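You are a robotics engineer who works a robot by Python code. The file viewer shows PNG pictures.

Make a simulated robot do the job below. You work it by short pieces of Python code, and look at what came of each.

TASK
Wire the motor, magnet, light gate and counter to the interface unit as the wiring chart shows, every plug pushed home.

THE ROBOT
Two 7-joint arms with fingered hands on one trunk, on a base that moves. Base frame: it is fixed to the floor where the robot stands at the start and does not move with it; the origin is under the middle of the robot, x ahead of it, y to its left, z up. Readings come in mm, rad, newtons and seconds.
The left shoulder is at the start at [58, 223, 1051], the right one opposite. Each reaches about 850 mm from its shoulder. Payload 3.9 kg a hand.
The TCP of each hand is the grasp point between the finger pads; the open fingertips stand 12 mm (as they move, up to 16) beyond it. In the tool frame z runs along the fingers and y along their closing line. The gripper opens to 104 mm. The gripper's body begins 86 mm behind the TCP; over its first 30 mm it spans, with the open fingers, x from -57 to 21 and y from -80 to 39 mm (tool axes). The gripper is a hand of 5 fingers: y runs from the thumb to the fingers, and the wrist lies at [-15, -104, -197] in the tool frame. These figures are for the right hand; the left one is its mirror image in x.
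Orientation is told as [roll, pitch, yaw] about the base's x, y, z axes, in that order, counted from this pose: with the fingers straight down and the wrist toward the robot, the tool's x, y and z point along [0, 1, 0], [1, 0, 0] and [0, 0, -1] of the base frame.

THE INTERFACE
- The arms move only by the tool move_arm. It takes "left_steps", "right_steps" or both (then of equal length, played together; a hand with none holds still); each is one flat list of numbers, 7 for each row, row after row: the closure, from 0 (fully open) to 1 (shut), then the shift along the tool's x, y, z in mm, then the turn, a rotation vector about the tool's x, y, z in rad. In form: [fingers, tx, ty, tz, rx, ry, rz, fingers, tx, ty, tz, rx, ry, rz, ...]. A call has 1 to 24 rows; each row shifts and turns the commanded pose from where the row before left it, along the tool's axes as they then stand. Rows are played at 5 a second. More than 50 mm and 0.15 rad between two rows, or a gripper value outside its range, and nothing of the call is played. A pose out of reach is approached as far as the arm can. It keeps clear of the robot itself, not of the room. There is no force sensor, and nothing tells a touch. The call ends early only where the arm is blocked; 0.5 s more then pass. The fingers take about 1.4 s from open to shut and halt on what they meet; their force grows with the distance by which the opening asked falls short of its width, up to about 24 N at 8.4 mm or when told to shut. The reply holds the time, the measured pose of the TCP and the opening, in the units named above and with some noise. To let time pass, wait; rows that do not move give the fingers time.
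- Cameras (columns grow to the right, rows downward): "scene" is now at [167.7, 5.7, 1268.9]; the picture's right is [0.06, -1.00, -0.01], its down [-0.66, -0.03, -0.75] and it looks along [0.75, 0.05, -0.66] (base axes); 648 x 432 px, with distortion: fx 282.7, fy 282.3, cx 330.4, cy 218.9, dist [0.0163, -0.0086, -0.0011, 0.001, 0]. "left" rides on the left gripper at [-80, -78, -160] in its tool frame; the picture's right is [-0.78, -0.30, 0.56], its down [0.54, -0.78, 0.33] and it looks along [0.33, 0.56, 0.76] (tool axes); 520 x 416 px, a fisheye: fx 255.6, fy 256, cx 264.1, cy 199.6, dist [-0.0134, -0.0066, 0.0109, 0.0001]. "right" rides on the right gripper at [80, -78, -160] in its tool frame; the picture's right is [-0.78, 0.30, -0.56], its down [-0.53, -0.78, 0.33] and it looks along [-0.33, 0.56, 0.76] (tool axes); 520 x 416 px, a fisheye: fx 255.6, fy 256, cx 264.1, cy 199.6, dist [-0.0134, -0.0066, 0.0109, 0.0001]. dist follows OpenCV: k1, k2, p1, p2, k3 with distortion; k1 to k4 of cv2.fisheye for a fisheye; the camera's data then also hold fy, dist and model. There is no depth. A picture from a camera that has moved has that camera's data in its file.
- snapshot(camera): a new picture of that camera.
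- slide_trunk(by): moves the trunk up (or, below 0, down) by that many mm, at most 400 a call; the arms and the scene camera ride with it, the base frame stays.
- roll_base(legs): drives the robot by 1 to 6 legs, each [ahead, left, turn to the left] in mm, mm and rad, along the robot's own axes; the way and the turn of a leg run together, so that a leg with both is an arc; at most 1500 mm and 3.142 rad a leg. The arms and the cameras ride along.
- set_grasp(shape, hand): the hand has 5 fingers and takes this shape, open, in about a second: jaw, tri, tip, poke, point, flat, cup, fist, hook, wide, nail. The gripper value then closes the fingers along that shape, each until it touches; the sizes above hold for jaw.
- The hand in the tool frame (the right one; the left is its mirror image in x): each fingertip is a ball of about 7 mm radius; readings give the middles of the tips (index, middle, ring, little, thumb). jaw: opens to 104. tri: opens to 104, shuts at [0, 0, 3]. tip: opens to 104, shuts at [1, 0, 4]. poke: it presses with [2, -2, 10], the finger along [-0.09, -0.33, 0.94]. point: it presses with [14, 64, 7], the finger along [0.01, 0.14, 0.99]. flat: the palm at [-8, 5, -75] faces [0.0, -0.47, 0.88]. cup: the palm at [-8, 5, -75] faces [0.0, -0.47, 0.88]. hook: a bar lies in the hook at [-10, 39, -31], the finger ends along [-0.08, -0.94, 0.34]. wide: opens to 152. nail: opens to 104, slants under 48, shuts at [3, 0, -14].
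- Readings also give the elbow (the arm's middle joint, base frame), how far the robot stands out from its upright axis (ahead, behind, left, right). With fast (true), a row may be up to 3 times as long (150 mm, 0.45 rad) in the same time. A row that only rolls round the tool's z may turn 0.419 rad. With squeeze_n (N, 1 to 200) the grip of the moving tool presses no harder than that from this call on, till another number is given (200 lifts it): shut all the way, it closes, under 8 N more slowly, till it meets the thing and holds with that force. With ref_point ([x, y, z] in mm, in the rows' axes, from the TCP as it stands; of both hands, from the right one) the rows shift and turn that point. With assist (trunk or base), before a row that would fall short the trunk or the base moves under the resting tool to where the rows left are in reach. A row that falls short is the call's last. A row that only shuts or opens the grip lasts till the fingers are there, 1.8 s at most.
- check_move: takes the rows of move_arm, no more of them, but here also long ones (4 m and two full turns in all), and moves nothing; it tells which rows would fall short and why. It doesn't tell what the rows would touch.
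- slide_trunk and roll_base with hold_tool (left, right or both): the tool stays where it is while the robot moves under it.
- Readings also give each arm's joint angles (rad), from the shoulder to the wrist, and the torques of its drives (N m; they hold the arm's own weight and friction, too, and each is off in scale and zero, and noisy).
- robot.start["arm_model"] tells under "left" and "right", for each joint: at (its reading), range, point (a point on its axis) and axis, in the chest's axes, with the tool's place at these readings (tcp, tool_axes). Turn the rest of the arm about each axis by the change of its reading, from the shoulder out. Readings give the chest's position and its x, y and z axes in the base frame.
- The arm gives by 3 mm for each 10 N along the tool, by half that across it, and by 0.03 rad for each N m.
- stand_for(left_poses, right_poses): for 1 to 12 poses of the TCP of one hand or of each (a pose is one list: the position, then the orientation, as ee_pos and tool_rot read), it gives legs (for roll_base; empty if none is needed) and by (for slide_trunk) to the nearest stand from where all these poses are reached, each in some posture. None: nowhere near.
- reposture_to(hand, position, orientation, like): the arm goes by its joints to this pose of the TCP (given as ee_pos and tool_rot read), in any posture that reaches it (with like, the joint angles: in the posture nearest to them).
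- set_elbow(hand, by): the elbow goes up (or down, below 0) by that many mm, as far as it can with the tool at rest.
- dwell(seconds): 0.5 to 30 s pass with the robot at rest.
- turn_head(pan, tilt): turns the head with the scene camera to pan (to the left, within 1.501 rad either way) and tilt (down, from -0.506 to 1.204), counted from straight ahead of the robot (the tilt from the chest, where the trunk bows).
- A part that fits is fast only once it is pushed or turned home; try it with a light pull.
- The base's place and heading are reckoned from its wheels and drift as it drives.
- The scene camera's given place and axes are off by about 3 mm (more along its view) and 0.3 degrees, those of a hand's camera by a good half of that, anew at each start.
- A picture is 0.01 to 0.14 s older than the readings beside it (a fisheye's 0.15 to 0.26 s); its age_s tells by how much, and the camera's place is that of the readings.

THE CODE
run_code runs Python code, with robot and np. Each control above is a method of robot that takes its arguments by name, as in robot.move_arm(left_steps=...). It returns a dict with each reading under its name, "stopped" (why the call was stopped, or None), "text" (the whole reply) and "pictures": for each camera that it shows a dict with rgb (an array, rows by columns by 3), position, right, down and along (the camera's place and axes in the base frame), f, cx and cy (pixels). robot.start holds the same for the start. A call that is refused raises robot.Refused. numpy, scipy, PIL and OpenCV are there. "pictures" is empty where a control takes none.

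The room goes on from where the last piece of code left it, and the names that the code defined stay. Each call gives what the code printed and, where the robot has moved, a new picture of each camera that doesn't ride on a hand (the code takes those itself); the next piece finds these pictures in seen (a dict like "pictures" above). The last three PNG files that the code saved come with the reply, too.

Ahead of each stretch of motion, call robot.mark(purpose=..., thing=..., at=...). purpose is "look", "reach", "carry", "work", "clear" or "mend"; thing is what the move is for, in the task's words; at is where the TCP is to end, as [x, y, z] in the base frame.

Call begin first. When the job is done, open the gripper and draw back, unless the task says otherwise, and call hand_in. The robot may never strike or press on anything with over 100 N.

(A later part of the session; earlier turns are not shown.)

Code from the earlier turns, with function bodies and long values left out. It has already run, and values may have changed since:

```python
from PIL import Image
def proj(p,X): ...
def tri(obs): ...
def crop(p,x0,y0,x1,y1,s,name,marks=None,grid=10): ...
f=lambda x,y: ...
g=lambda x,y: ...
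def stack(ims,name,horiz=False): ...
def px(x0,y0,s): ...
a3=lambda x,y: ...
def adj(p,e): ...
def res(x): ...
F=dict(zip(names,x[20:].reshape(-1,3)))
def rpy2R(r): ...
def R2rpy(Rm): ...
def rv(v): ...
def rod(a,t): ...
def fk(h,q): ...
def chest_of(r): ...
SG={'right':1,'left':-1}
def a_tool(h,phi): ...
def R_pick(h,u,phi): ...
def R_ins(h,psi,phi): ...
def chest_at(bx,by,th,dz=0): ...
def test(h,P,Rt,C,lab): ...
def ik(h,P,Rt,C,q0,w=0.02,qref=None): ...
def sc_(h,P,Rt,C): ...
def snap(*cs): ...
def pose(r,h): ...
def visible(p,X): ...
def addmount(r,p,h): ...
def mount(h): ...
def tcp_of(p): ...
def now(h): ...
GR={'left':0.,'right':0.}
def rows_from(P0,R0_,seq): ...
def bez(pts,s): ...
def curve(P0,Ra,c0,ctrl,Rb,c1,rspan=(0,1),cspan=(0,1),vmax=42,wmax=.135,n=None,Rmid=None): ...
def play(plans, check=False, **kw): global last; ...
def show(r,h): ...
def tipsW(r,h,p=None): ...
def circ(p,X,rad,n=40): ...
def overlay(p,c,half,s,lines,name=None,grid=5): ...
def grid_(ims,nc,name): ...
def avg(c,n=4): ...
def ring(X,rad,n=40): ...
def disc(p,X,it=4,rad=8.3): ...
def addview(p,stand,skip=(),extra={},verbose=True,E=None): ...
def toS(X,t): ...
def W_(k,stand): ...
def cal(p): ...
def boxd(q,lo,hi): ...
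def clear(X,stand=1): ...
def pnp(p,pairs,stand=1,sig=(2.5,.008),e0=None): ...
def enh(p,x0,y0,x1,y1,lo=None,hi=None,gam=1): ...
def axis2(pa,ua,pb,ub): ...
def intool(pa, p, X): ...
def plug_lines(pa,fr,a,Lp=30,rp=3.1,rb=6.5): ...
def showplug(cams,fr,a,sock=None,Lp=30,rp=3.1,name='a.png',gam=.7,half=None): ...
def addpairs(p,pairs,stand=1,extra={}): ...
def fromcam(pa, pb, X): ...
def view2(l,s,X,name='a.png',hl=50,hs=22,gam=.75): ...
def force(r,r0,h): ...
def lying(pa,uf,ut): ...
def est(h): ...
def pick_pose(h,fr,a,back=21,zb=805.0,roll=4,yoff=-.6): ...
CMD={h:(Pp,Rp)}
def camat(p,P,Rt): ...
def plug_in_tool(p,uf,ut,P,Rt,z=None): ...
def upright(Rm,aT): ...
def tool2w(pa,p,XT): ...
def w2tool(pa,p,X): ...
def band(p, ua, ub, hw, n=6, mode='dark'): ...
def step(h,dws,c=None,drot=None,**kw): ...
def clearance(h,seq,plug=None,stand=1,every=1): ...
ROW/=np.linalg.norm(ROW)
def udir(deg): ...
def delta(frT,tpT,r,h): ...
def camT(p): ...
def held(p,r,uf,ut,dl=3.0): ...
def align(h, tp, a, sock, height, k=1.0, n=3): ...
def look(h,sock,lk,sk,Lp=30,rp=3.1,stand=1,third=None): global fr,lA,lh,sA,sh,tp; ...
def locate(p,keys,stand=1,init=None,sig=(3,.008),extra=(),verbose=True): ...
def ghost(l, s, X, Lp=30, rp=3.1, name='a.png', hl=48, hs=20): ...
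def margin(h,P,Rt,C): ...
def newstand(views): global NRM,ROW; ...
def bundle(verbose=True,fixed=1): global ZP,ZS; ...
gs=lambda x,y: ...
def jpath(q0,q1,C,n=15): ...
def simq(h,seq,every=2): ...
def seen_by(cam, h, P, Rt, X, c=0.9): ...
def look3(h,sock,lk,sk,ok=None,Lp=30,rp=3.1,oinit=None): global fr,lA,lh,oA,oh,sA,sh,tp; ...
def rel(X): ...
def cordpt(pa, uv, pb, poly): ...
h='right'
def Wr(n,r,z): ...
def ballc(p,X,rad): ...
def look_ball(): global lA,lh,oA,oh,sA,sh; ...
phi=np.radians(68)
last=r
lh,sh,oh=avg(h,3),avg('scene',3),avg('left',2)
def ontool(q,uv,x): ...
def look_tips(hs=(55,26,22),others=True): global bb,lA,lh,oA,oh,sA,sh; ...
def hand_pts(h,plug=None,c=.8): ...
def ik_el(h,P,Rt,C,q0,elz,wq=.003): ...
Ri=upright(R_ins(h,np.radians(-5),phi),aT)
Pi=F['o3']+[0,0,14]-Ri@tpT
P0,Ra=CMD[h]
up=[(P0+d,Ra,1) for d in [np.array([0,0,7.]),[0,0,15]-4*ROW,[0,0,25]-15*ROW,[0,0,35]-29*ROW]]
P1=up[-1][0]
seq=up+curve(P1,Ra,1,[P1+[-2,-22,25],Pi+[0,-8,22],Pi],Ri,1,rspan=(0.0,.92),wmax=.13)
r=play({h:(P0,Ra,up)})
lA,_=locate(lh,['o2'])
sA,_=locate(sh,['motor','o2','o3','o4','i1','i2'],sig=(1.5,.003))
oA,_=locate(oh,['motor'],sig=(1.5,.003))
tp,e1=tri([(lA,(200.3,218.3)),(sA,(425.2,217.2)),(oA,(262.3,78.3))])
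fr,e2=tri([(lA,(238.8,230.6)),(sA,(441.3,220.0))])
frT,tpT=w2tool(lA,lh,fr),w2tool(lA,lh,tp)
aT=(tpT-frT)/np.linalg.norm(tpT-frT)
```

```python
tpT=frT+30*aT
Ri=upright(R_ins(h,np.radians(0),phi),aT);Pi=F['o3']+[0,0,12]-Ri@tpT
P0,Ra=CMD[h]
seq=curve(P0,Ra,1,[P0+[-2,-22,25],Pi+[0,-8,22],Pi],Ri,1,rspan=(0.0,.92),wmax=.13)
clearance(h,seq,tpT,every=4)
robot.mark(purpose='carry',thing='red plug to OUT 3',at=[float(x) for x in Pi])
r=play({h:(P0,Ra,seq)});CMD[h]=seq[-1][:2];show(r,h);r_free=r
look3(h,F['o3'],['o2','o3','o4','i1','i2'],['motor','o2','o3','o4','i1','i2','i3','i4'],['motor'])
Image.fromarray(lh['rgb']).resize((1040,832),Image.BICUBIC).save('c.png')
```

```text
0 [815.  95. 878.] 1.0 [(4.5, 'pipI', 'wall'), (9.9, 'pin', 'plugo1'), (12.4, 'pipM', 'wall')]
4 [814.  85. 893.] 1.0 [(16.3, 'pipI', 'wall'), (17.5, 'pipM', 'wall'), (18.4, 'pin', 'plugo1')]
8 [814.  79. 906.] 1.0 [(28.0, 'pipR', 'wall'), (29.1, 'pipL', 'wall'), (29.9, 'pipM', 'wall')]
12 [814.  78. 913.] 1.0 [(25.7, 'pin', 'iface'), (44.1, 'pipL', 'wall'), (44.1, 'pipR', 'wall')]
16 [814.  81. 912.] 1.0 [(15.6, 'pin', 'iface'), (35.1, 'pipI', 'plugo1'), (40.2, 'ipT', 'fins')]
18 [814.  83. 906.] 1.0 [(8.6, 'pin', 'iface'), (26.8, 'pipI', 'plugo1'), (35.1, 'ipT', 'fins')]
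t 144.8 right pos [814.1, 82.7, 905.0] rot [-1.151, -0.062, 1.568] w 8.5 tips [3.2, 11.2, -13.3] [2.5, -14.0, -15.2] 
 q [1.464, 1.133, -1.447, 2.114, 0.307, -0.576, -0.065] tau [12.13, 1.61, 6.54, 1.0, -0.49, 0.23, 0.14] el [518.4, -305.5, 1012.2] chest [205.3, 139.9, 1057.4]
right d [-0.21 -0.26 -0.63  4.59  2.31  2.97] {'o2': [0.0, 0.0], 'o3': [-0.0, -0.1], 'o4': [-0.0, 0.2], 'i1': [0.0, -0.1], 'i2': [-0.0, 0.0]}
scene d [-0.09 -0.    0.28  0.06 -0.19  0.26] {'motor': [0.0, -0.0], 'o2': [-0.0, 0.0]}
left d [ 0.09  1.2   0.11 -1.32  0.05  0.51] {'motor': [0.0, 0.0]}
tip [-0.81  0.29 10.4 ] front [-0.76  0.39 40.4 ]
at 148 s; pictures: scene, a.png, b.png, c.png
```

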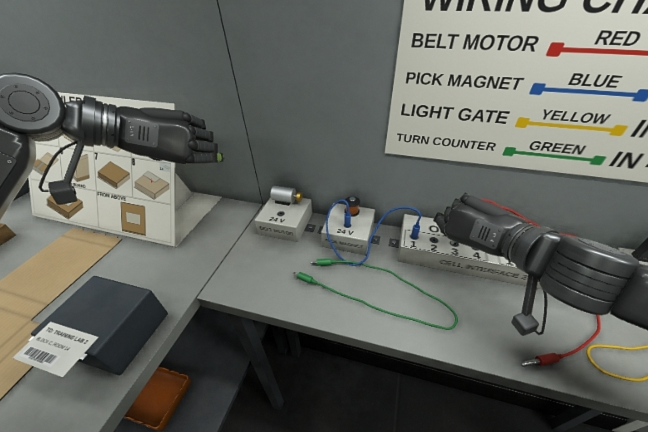

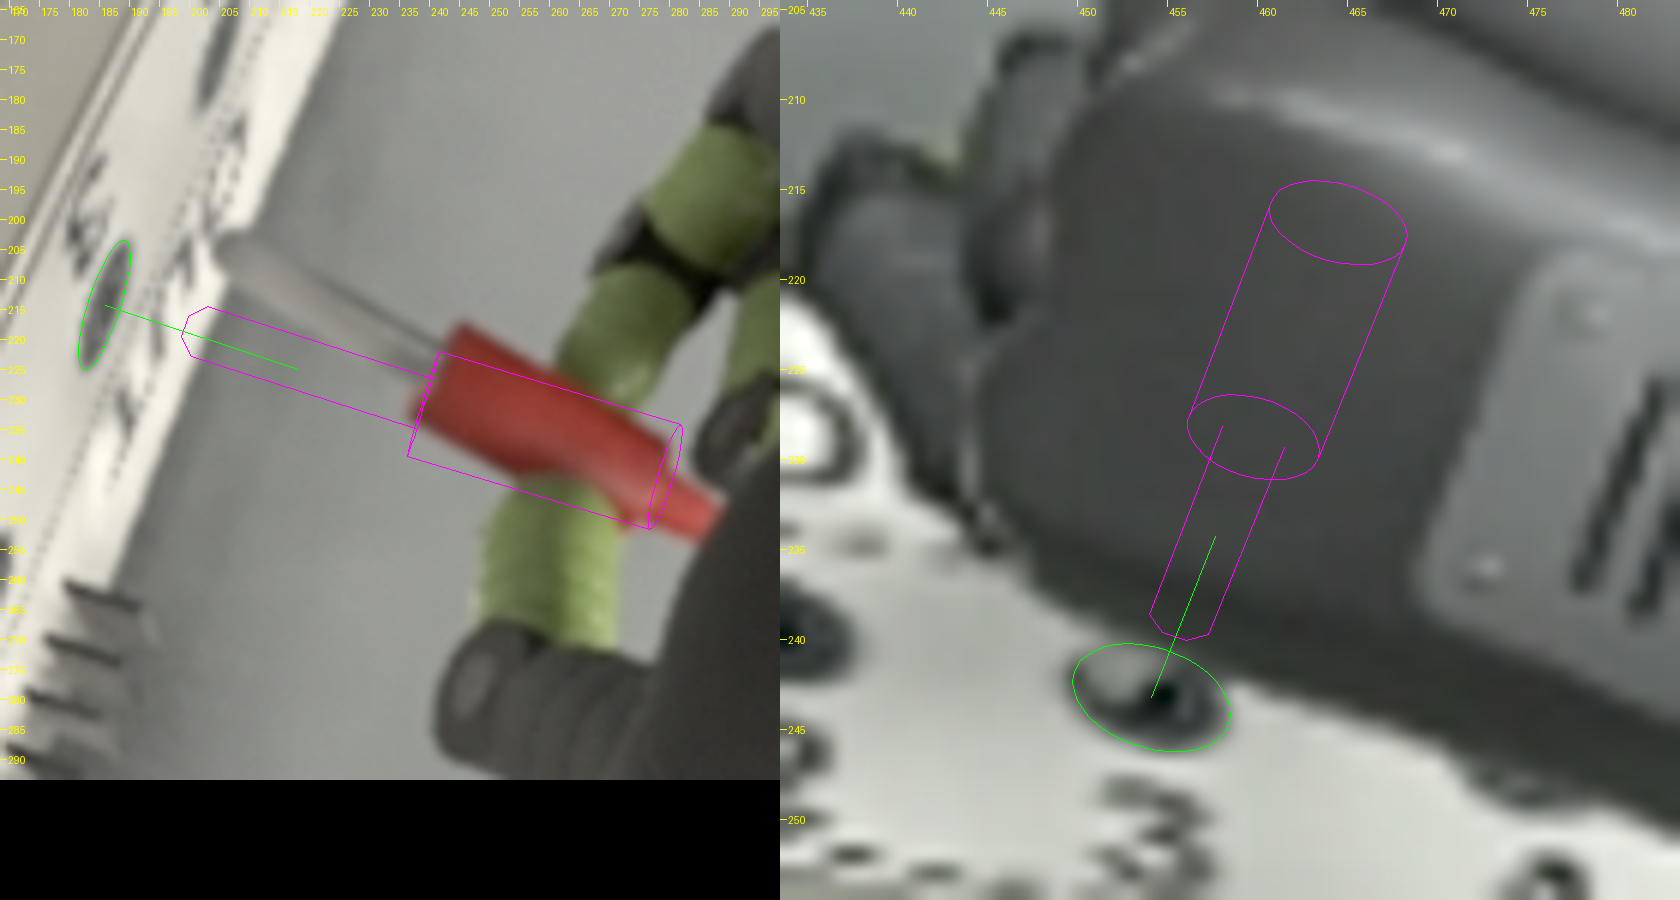

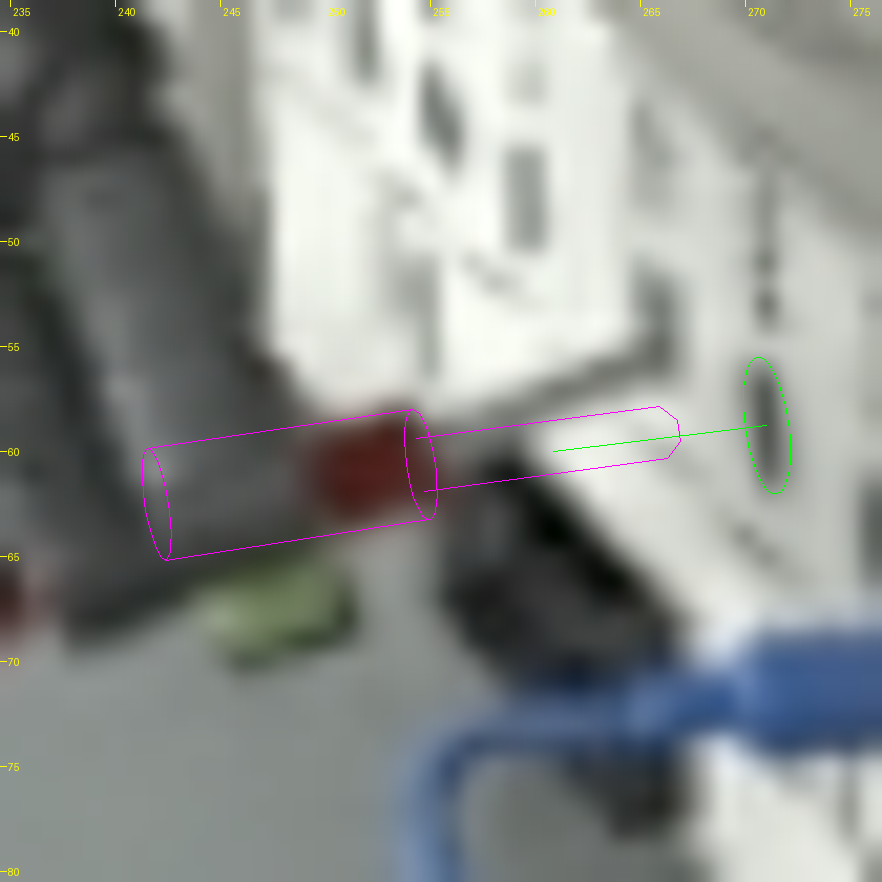

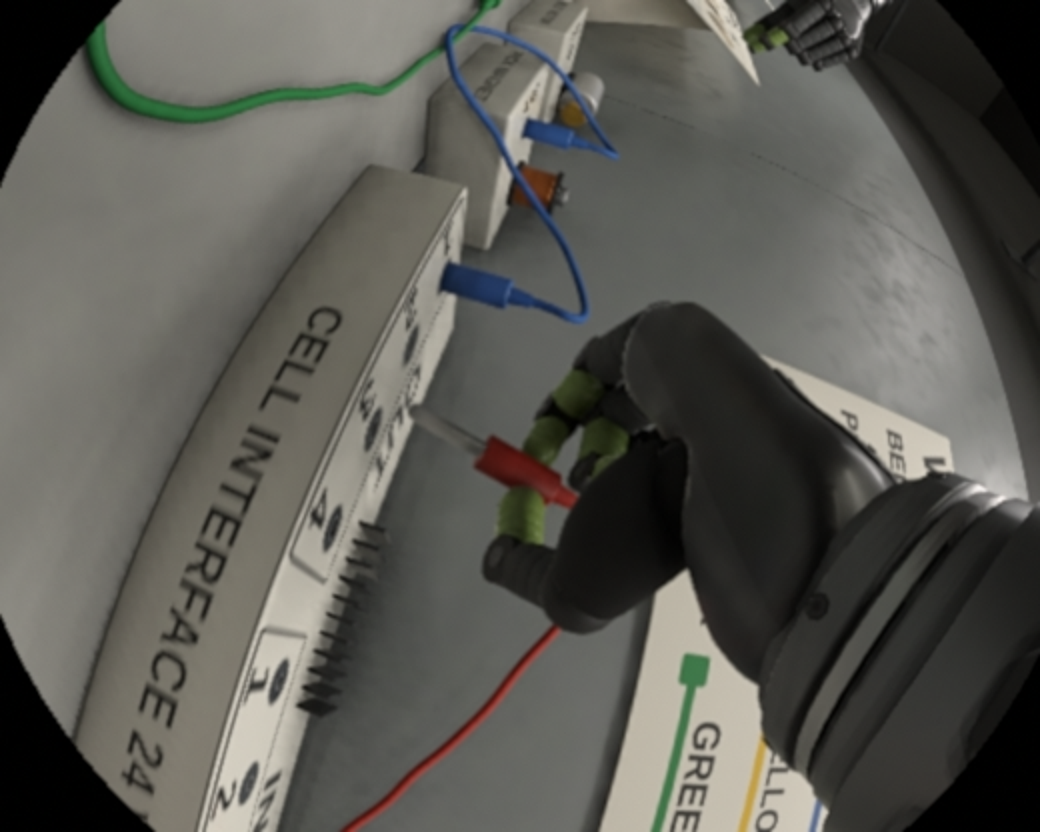

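```python
tp,e1=tri([(lA,(203.8,204.6)),(sA,(452.3,242.6)),(oA,(266.3,55.2))]);fr,e2=tri([(lA,(241.3,224.8)),(oA,(254.7,59.9))])
print(tp-F['o3'],e1,fr-F['o3'],e2,np.linalg.norm(tp-fr))
a=(tp-fr)/np.linalg.norm(tp-fr);print(a)
showplug([lA,sA],fr,a,F['o3']);showplug([oA],fr,a,F['o3'],name='b.png')
frT,tpT=w2tool(lA,lh,fr),w2tool(lA,lh,tp);aT=(tpT-frT)/np.linalg.norm(tpT-frT);print(frT,tpT,aT,np.degrees(np.arccos(aT[2])),delta(frT,tpT,last,h))
Ri=upright(CMD[h][1],aT);Pi=F['o3']-Ri@tpT
clearance(h,[(Pi-[0,0,z],Ri,1) for z in (0,10,20,30)])
```

```text
[-13.18   5.67  12.77] [array([ 1. , -0.5]), array([0.5, 0.2]), array([0.3, 0.1])] [-4.22  3.7  40.76] [array([0.1, 0. ]), array([ 0., -0.])] 29.447121566924398
[-0.3   0.07 -0.95]
[21.99 -0.72 -9.83] [51.25 -0.59 -6.54] [0.99 0.   0.11] 83.59136586218966 (array([1.35, 3.16]), array([19.  , 20.03]))
0 [811.  81. 897.] 1 [(6.3, 'cam', 'table'), (20.2, 'pipI', 'plugo1'), (27.1, 'pipM', 'plugo1')]
1 [811.  81. 887.] 1 [(-3.7, 'cam', 'table'), (20.1, 'pipI', 'plugo1'), (23.8, 'pipM', 'plugo1')]
2 [811.  81. 877.] 1 [(-13.7, 'cam', 'table'), (18.6, 'ipT', 'iface'), (19.8, 'pipI', 'iface')]
3 [811.  81. 867.] 1 [(-23.7, 'cam', 'table'), (8.6, 'ipT', 'iface'), (9.8, 'pipI', 'iface')]
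at 148 s; pictures: a.png, b.png
```

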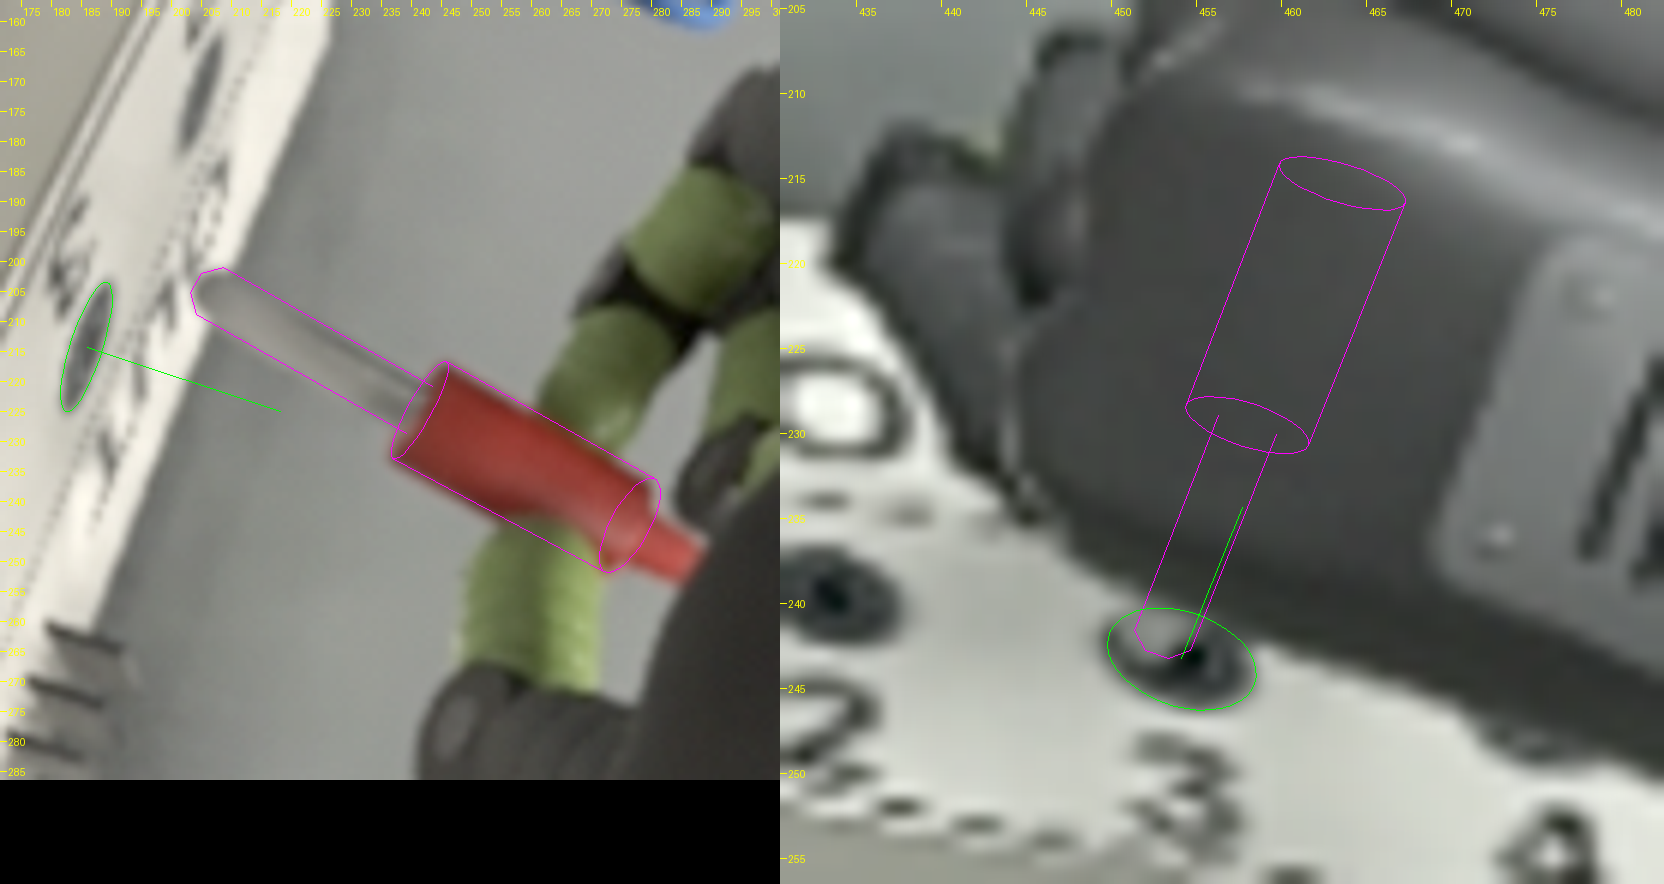

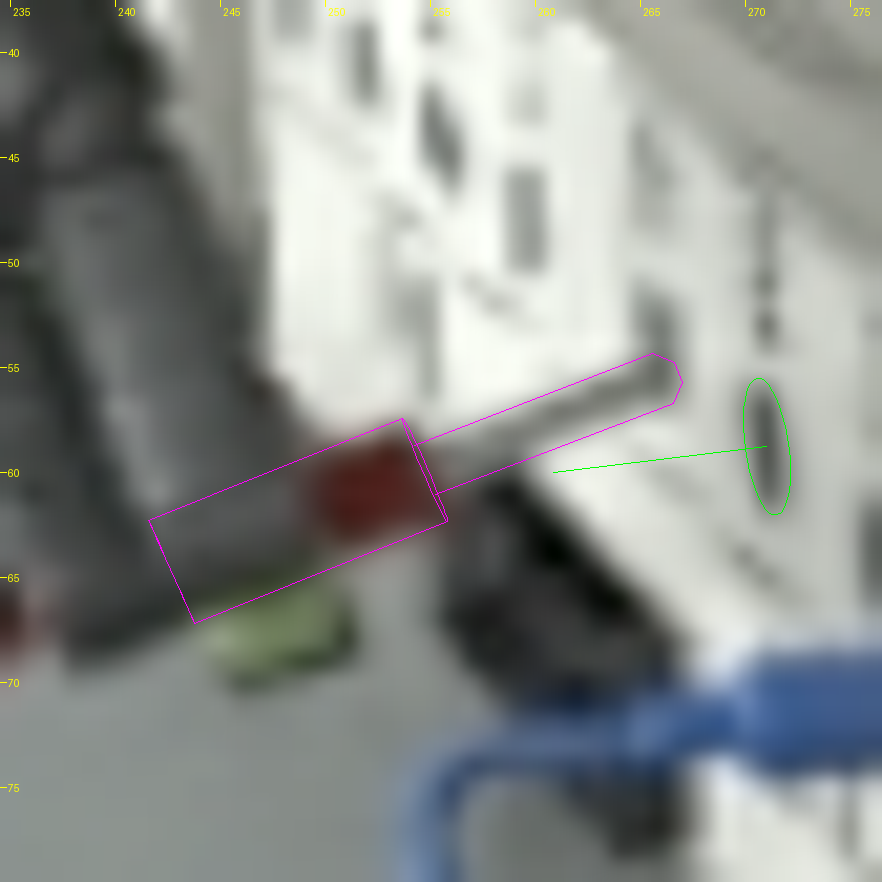

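```python
def align2(h,tp,a,sock,height,ades,n=3):
    P0,Ra=CMD[h];ax=np.cross(a,ades);ang=np.arcsin(min(1,np.linalg.norm(ax)));ax=ax/max(np.linalg.norm(ax),1e-9)
    tc=P0+Ra@tpT;d=sock+[0,0,height]-tp;seq=[]
    for s,sz in ([(.45,.25),(.85,.7),(1,1)] if n==3 else [(.7,.5),(1,1)]):
        Rn=rv(ax*ang*s)@Ra;seq.append((tc+d*[s,s,sz]-Rn@tpT,Rn,GR[h]))
    clearance(h,[seq[-1],(seq[-1][0]-[0,0,height+10],seq[-1][1],1)])
    r=play({h:(P0,Ra,seq)});CMD[h]=seq[-1][:2];show(r,h);return r
tpT=frT+30*aT
ades=np.array([-np.sin(np.radians(9)),0,-np.cos(np.radians(9))])
r=align2(h,tp+[-.5,.2,0],a,F['o3']+[.6,0,0],5,ades);r_free=r
look3(h,F['o3'],['o2','o4','i1','i2'],['motor','o2'],['motor'])
```

```text
0 [821.  81. 901.] 1.0 [(20.0, 'pipI', 'plugo1'), (27.1, 'ipT', 'fins'), (30.2, 'tipT', 'fins')]
1 [821.  81. 886.] 1 [(17.2, 'pipI', 'plugo1'), (17.9, 'ipT', 'fins'), (21.4, 'tipT', 'fins')]
t 149.0 right pos [821.0, 80.1, 901.7] rot [-1.303, 0.0, 1.583] w 8.5 tips [3.2, 11.2, -13.3] [2.5, -14.0, -15.2] 
 q [1.36, 1.122, -1.405, 2.105, 0.054, -0.569, -0.042] tau [11.33, 2.09, 6.84, 1.3, -0.68, 0.19, 0.12] el [517.4, -305.8, 992.7] chest [205.3, 139.9, 1057.4]
right d [ 0.87 -1.69 -0.35 -0.71  2.77  5.6 ] {'o4': [0.0, -0.0], 'i1': [0.0, 0.0], 'i2': [-0.0, -0.0]}
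scene d [-0.11 -0.02  0.48  0.1  -0.23  0.15] {'motor': [0.0, 0.0], 'o2': [-0.0, -0.0]}
left d [ 0.03  1.12  0.13 -1.26 -0.03  0.47] {'motor': [-0.0, 0.0]}
tip [1.52 0.15 5.43] front [ 6.15 -0.05 35.07]
at 149 s; pictures: scene, a.png, b.png
```

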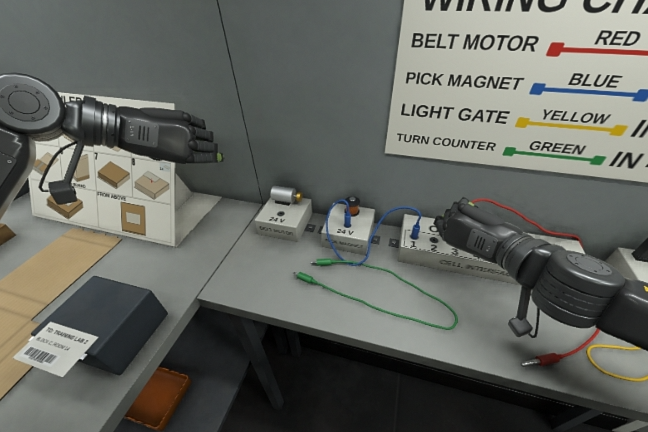

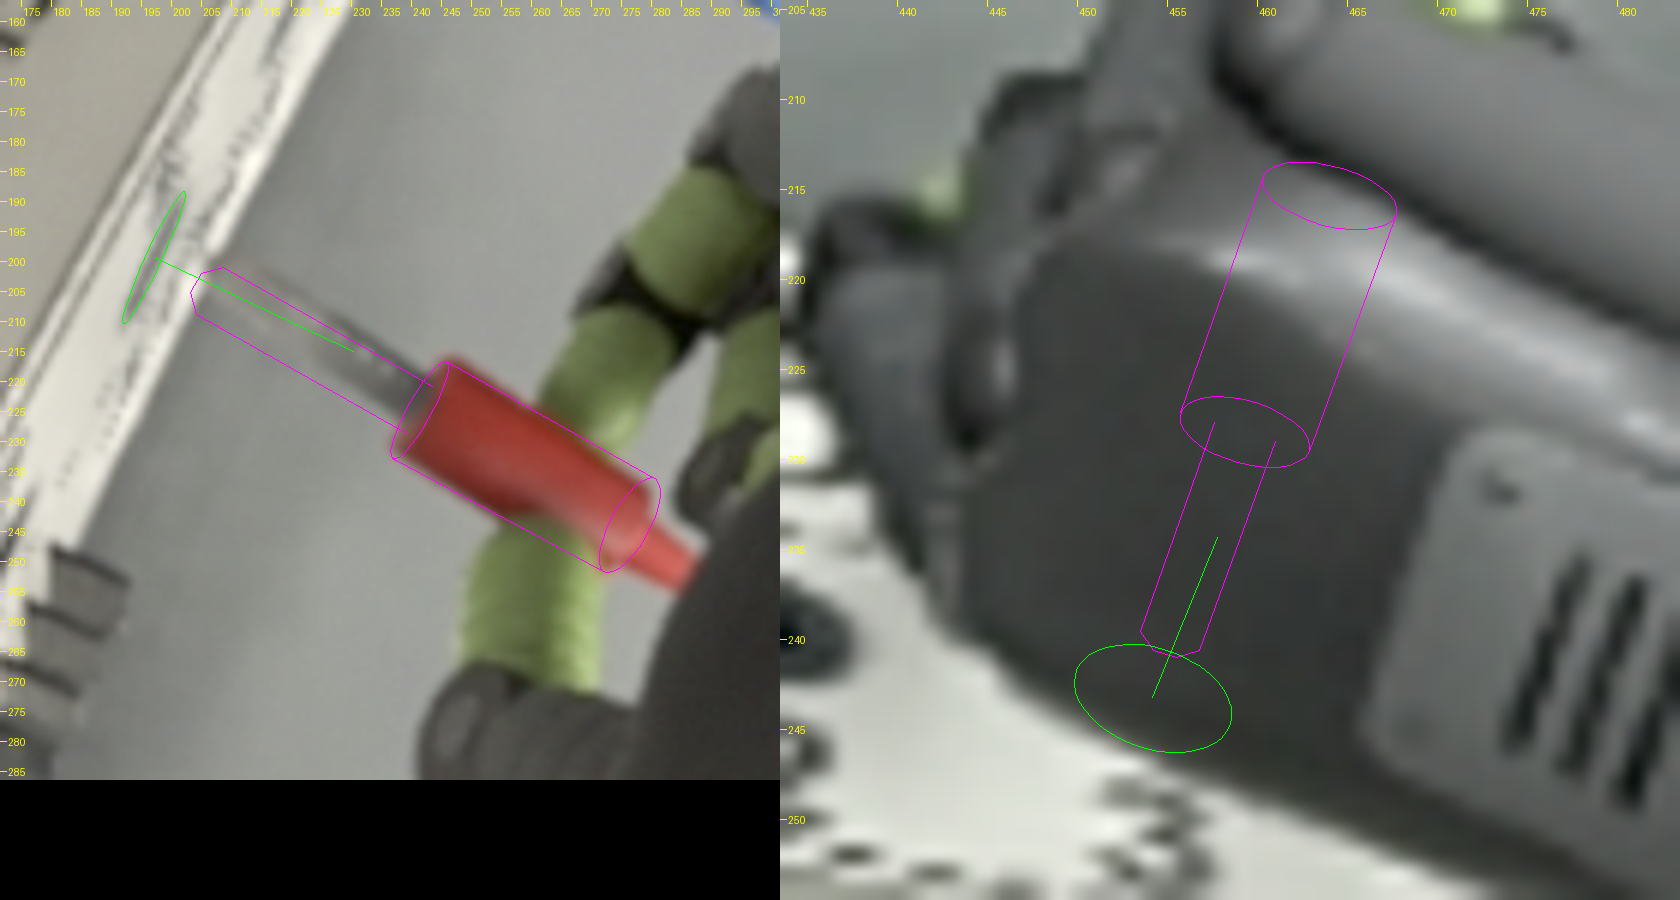

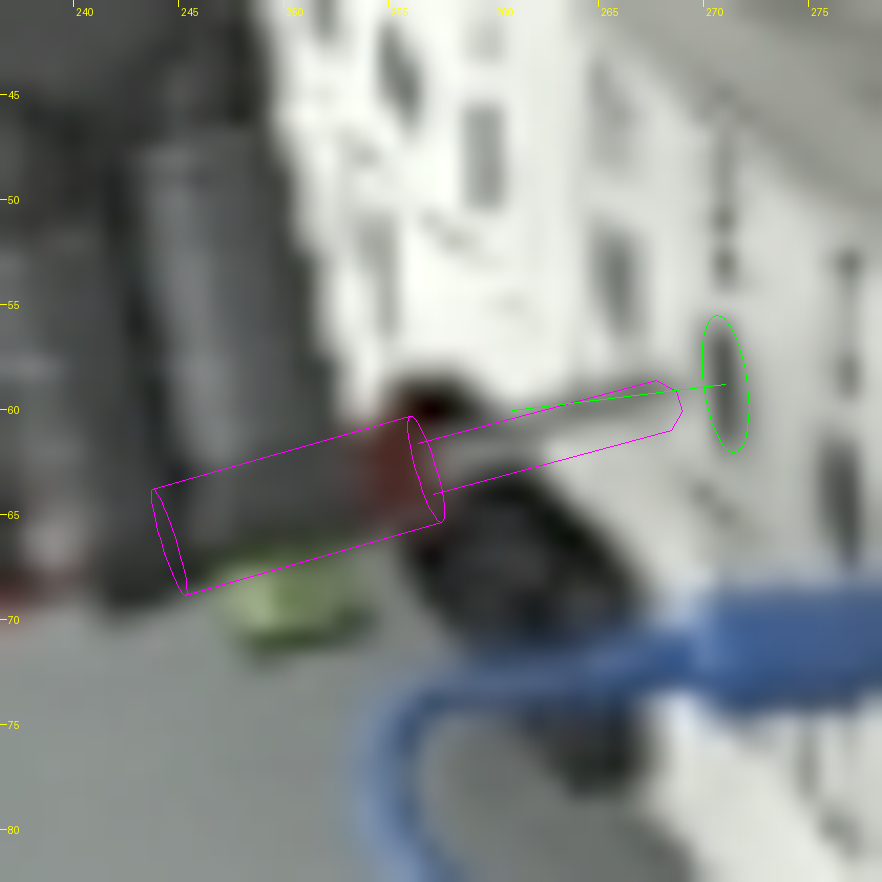

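```python
oh=avg('left',8);oA,_=locate(oh,['motor'],sig=(1.5,.003))
b_=crop(enh(lh,185,180,250,240,gam=1),185,180,250,240,14,None,grid=5)
c_=crop(enh(oh,252,50,278,70,gam=1),250,48,278,72,34,None,grid=5)
stack([b_,c_],'a.png',True)
G_=oh['rgb'].astype(float).mean(2)
print(np.round(G_[55:66,258:274]).astype(int))
```

```text
left d [ 0.03  1.12  0.13 -1.26 -0.03  0.47] {'motor': [-0.0, 0.0]}
[[189 188 173 163 176 183 167 123  79 116 167 161 145 141 149 153]
 [189 187 183 176 171 180 164 147  97 115 163 150 111  91 139 152]
 [182 183 183 179 179 178 160 168 129 127 156 145  91  50 119 144]
 [117 153 180 184 182 178 145 149 126 112 122 129  92  44 100 133]
 [ 33  80 143 177 161 138  99  95  76  66  79 100  98  42  87 126]
 [  7  29  74 106  96  82  68  72  74  85 102 117 111  46  81 121]
 [ 33  40  51  64  74  93 105 114 118 114 120 138 125  57  83 120]
 [ 61  70  68  64  85 141 144 139 138 132 128 134 127  91  99 120]
 [ 57  44  30  26  48 108 143 137 135 135 127 117 118 115 114 120]
 [ 32  18   9   7  13  49 110 131 138 138 131 114  84 107 118 123]
 [ 21  17  18  16   8  11  45  95 132 142 140 133 106  82 104 120]]
at 149 s; pictures: a.png
```

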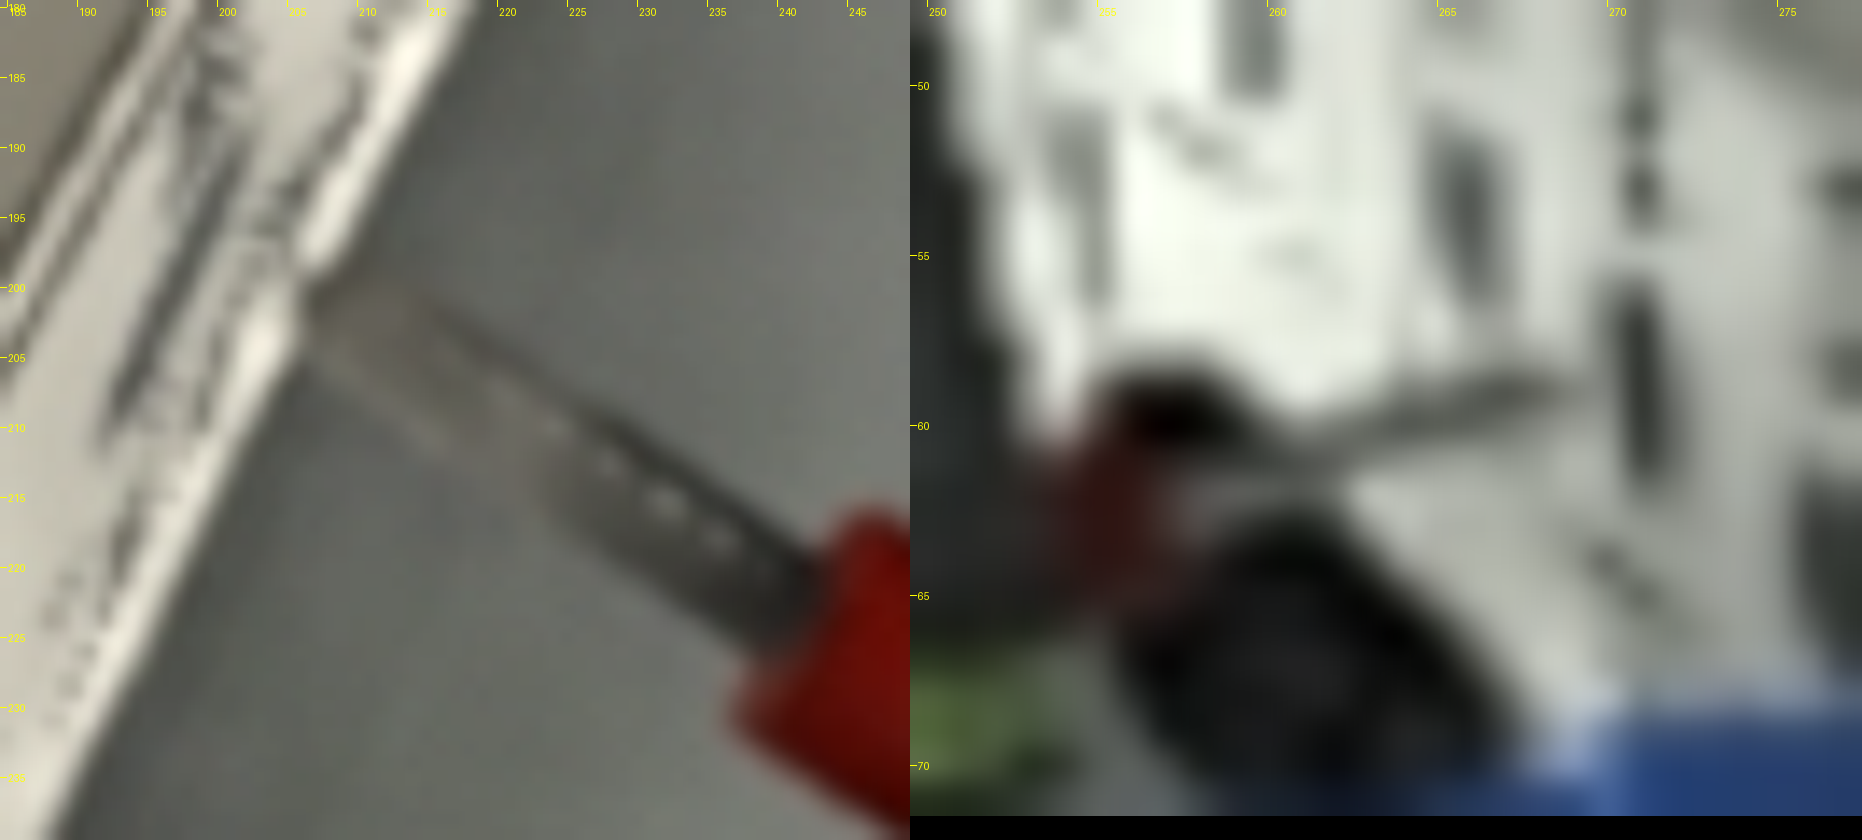

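```python
A_,B_=axis2(lA,[(205.3,199.1),(240.8,222.8)],oA,[(267.0,59.35),(260.0,61.35)])
print(A_-F['o3'],B_-F['o3'],np.linalg.norm(A_-B_),proj(oA,A_),proj(oA,B_))
tp,fr=A_,B_;a=(tp-fr)/np.linalg.norm(tp-fr);print(a, 'ball centre',tp-3*a-F['o3'])
frT,tpT=w2tool(lA,lh,fr),w2tool(lA,lh,tp);aT=(tpT-frT)/np.linalg.norm(tpT-frT);print(frT,tpT,aT,np.degrees(np.arccos(aT[2])),delta(frT,tpT,last,h))
```

```text
[-1.72  1.98  4.98] [ 4.29  0.24 33.97] 29.65465271469615 [[269.31  58.7 ]] [[257.26  62.14]]
[-0.2   0.06 -0.98] ball centre [-1.11  1.81  7.92]
[ 23.54  -0.4  -11.33] [53.09  1.3  -9.45] [1.   0.06 0.06] 86.37286643728281 (array([0.68, 2.53]), array([19.72, 21.99]))
at 149 s; pictures: none, as the robot has not moved
```

```python
robot.mark(purpose='work',thing='red plug into OUT 3',at=[float(x) for x in CMD[h][0]+[1.1,-1.8,-9]])
r=step(h,[[1.1,-1.8,-2],[0,0,-3.5],[0,0,-3.5]])
def look_pin(sock,hl=40,ho=16,gam=.9,no=4):
    global lh,oh,lA,oA
    o='left' if h=='right' else 'right'
    snap(h);lh,oh=avg(h,3),avg(o,no);lA=cal(lh);oA=cal(oh)
    q=camT(lh);c=proj(q,frT+(tpT-frT)*.3)[0];x0,y0=int(c[0])-hl,int(c[1])-hl
    a_=overlay(enh(q,x0,y0,x0+2*hl,y0+2*hl,gam=gam),c,hl,int(900/2/hl),plug_lines(q,frT,(tpT-frT)/np.linalg.norm(tpT-frT),Lp,rp))
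    c=proj(oA,sock+[0,0,15])[0];x0,y0=int(c[0])-ho,int(c[1])-ho
    b_=overlay(enh(oA,x0,y0,x0+2*ho,y0+2*ho,gam=gam),c,ho,int(880/2/ho),[])
    stack([a_,b_],'a.png',True)
Lp,rp=30,3.1
look_pin(F['o3'],48)
```

```text
moved [ 0.2 -2.  -9.1] asked [ 1.1 -1.8 -9. ] lag [-0.77 -0.74  0.22] F [ 1.46  0.41 -0.72]
t 149.9 right pos [821.2, 78.1, 892.6] rot [-1.303, 0.0, 1.583] w 8.5 tips [3.2, 11.2, -13.3] [2.5, -14.0, -15.2] 
 q [1.328, 1.124, -1.396, 2.096, 0.017, -0.557, -0.023] tau [10.99, 2.78, 6.76, 0.69, -0.69, 0.14, 0.2] el [515.5, -302.0, 990.0] chest [205.3, 139.9, 1057.4]
at 150 s; pictures: scene, a.png
```

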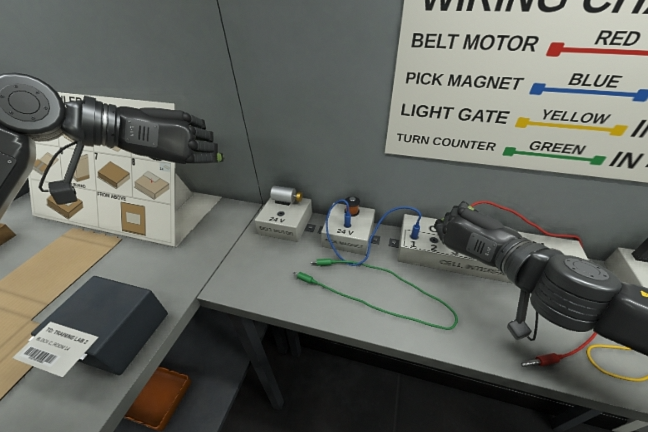

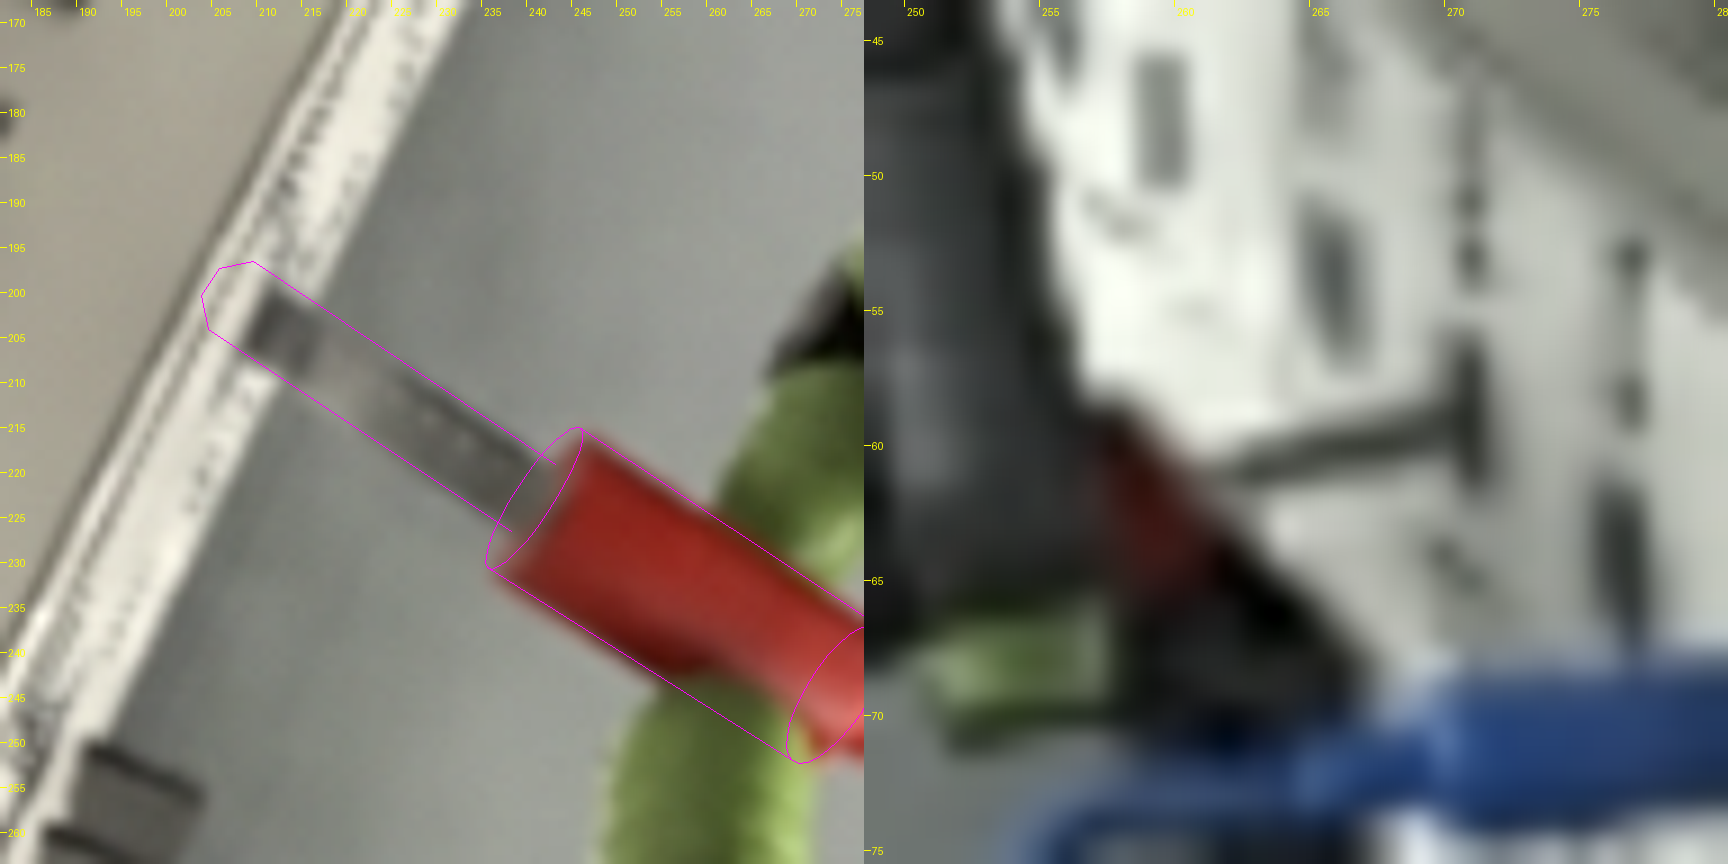

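```python
robot.mark(purpose='work',thing='red plug into OUT 3',at=[float(x) for x in CMD[h][0]+[-8.3,2.9,-7]])
r=step(h,[[-2,.7,-.6],[-3,1,-1.2],[-2.3,.8,-2.2],[-1,.4,-3]])
look_pin(F['o3'],48)
```

```text
moved [-8.2  3.4 -7.1] asked [-8.3  2.9 -7. ] lag [-0.67 -0.24  0.12] F [-2.98 -2.43 -1.97]
t 151.3 right pos [813.0, 81.5, 885.5] rot [-1.303, 0.0, 1.583] w 8.6 tips [3.2, 11.2, -13.3] [2.5, -14.0, -15.2] 
 q [1.295, 1.119, -1.386, 2.117, -0.021, -0.579, -0.005] tau [10.47, 2.95, 4.99, 1.43, -0.23, -0.03, 0.13] el [514.0, -305.8, 985.4] chest [204.8, 139.8, 1057.4]
at 151 s; pictures: scene, a.png
```

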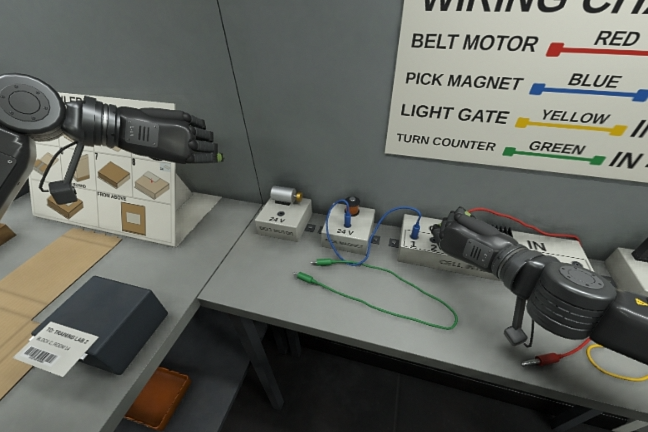

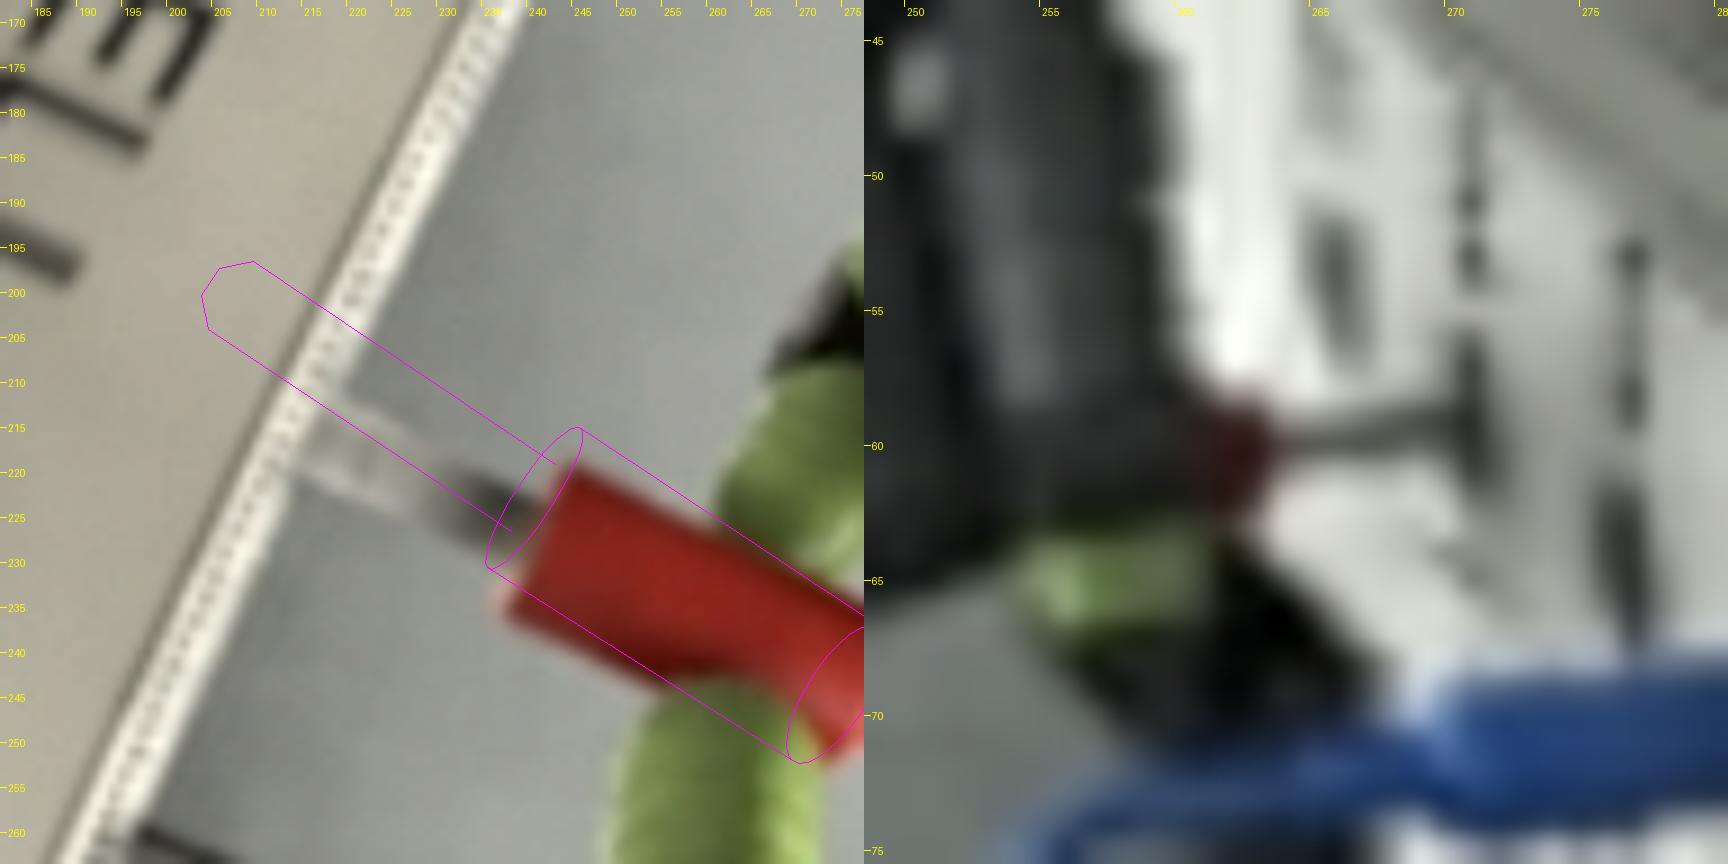

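```python
pinT=np.array([3*SG[h],-1.4,-13.])
def pivot(h,rots,ds,c=None,**kw):
    P0,Ra=CMD[h];pt=np.array([3*SG[h],-1.4,-13.]);X=P0+Ra@pt;seq=[];Rn=Ra
    for w,d in zip(rots,ds):
        Rn=Rn@rv(np.array(w,float));X=X+np.array(d,float);seq.append((X-Rn@pt,Rn,GR[h] if c is None else c))
    Pm,_=pose(last,h);r=play({h:(P0,Ra,seq)},**kw);CMD[h]=seq[-1][:2];P1,_=pose(r,h)
    print('moved',P1-Pm,'lag',P1-CMD[h][0],'F',force(r,r_free,h)[0]);show(r,h);return r
Rt_=CMD[h][1]@rv([0,np.radians(6),0]);print(np.degrees(np.arccos(-Rt_[2,2])))
```

```text
68.71326761212113
at 151 s; pictures: none, as the robot has not moved
```

```python
robot.mark(purpose='work',thing='red plug into OUT 3',at=[float(x) for x in CMD[h][0]+[0,0,-24]])
r=pivot(h,[[0,np.radians(3),0]]*2,[[0,0,-.7],[0,0,-.8]])
r=step(h,[[0,0,0],[0,0,-3],[.3,0,-4],[.4,0,-4]],c=1,squeeze_n=200)
print(r['right_fingertips'])
look_pin(F['o3'],55)
```

```text
moved [ 1.4 -0.2 -1. ] lag [ 0.86 -0.44  2.01] F [ 1.7   1.13 -4.11]
t 152.0 right pos [814.4, 81.3, 884.5] rot [-1.202, 0.0, 1.586] w 8.9 tips [2.9, 9.5, -14.7] [2.1, -14.4, -14.4] 
 q [1.393, 1.121, -1.442, 2.105, 0.19, -0.574, -0.08] tau [10.07, 2.01, 4.99, 0.58, -0.16, 0.06, 0.09] el [521.0, -304.7, 996.3] chest [205.2, 140.2, 1055.9]
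moved [-0.7  1.  -8.2] asked [  0.7   0.  -11. ] lag [-0.54  0.56  4.81] F [ 2.48  0.68 -7.99]
t 153.1 right pos [813.7, 82.3, 876.3] rot [-1.203, -0.002, 1.585] w 7.1 tips [4.0, 9.3, -14.4] [2.1, -13.5, -15.2] 
 q [1.361, 1.115, -1.433, 2.094, 0.154, -0.565, -0.063] tau [6.97, 2.61, 3.5, -0.26, 0.21, -0.28, 0.28] el [518.7, -303.9, 993.3] chest [204.8, 140.3, 1056.4]
[[4.0, 9.3, -14.4], [-9.7, -2.6, -59.4], [-24.9, -4.9, -65.2], [-37.2, -6.5, -69.4], [2.1, -13.5, -15.2]]
at 153 s; pictures: scene, a.png
```

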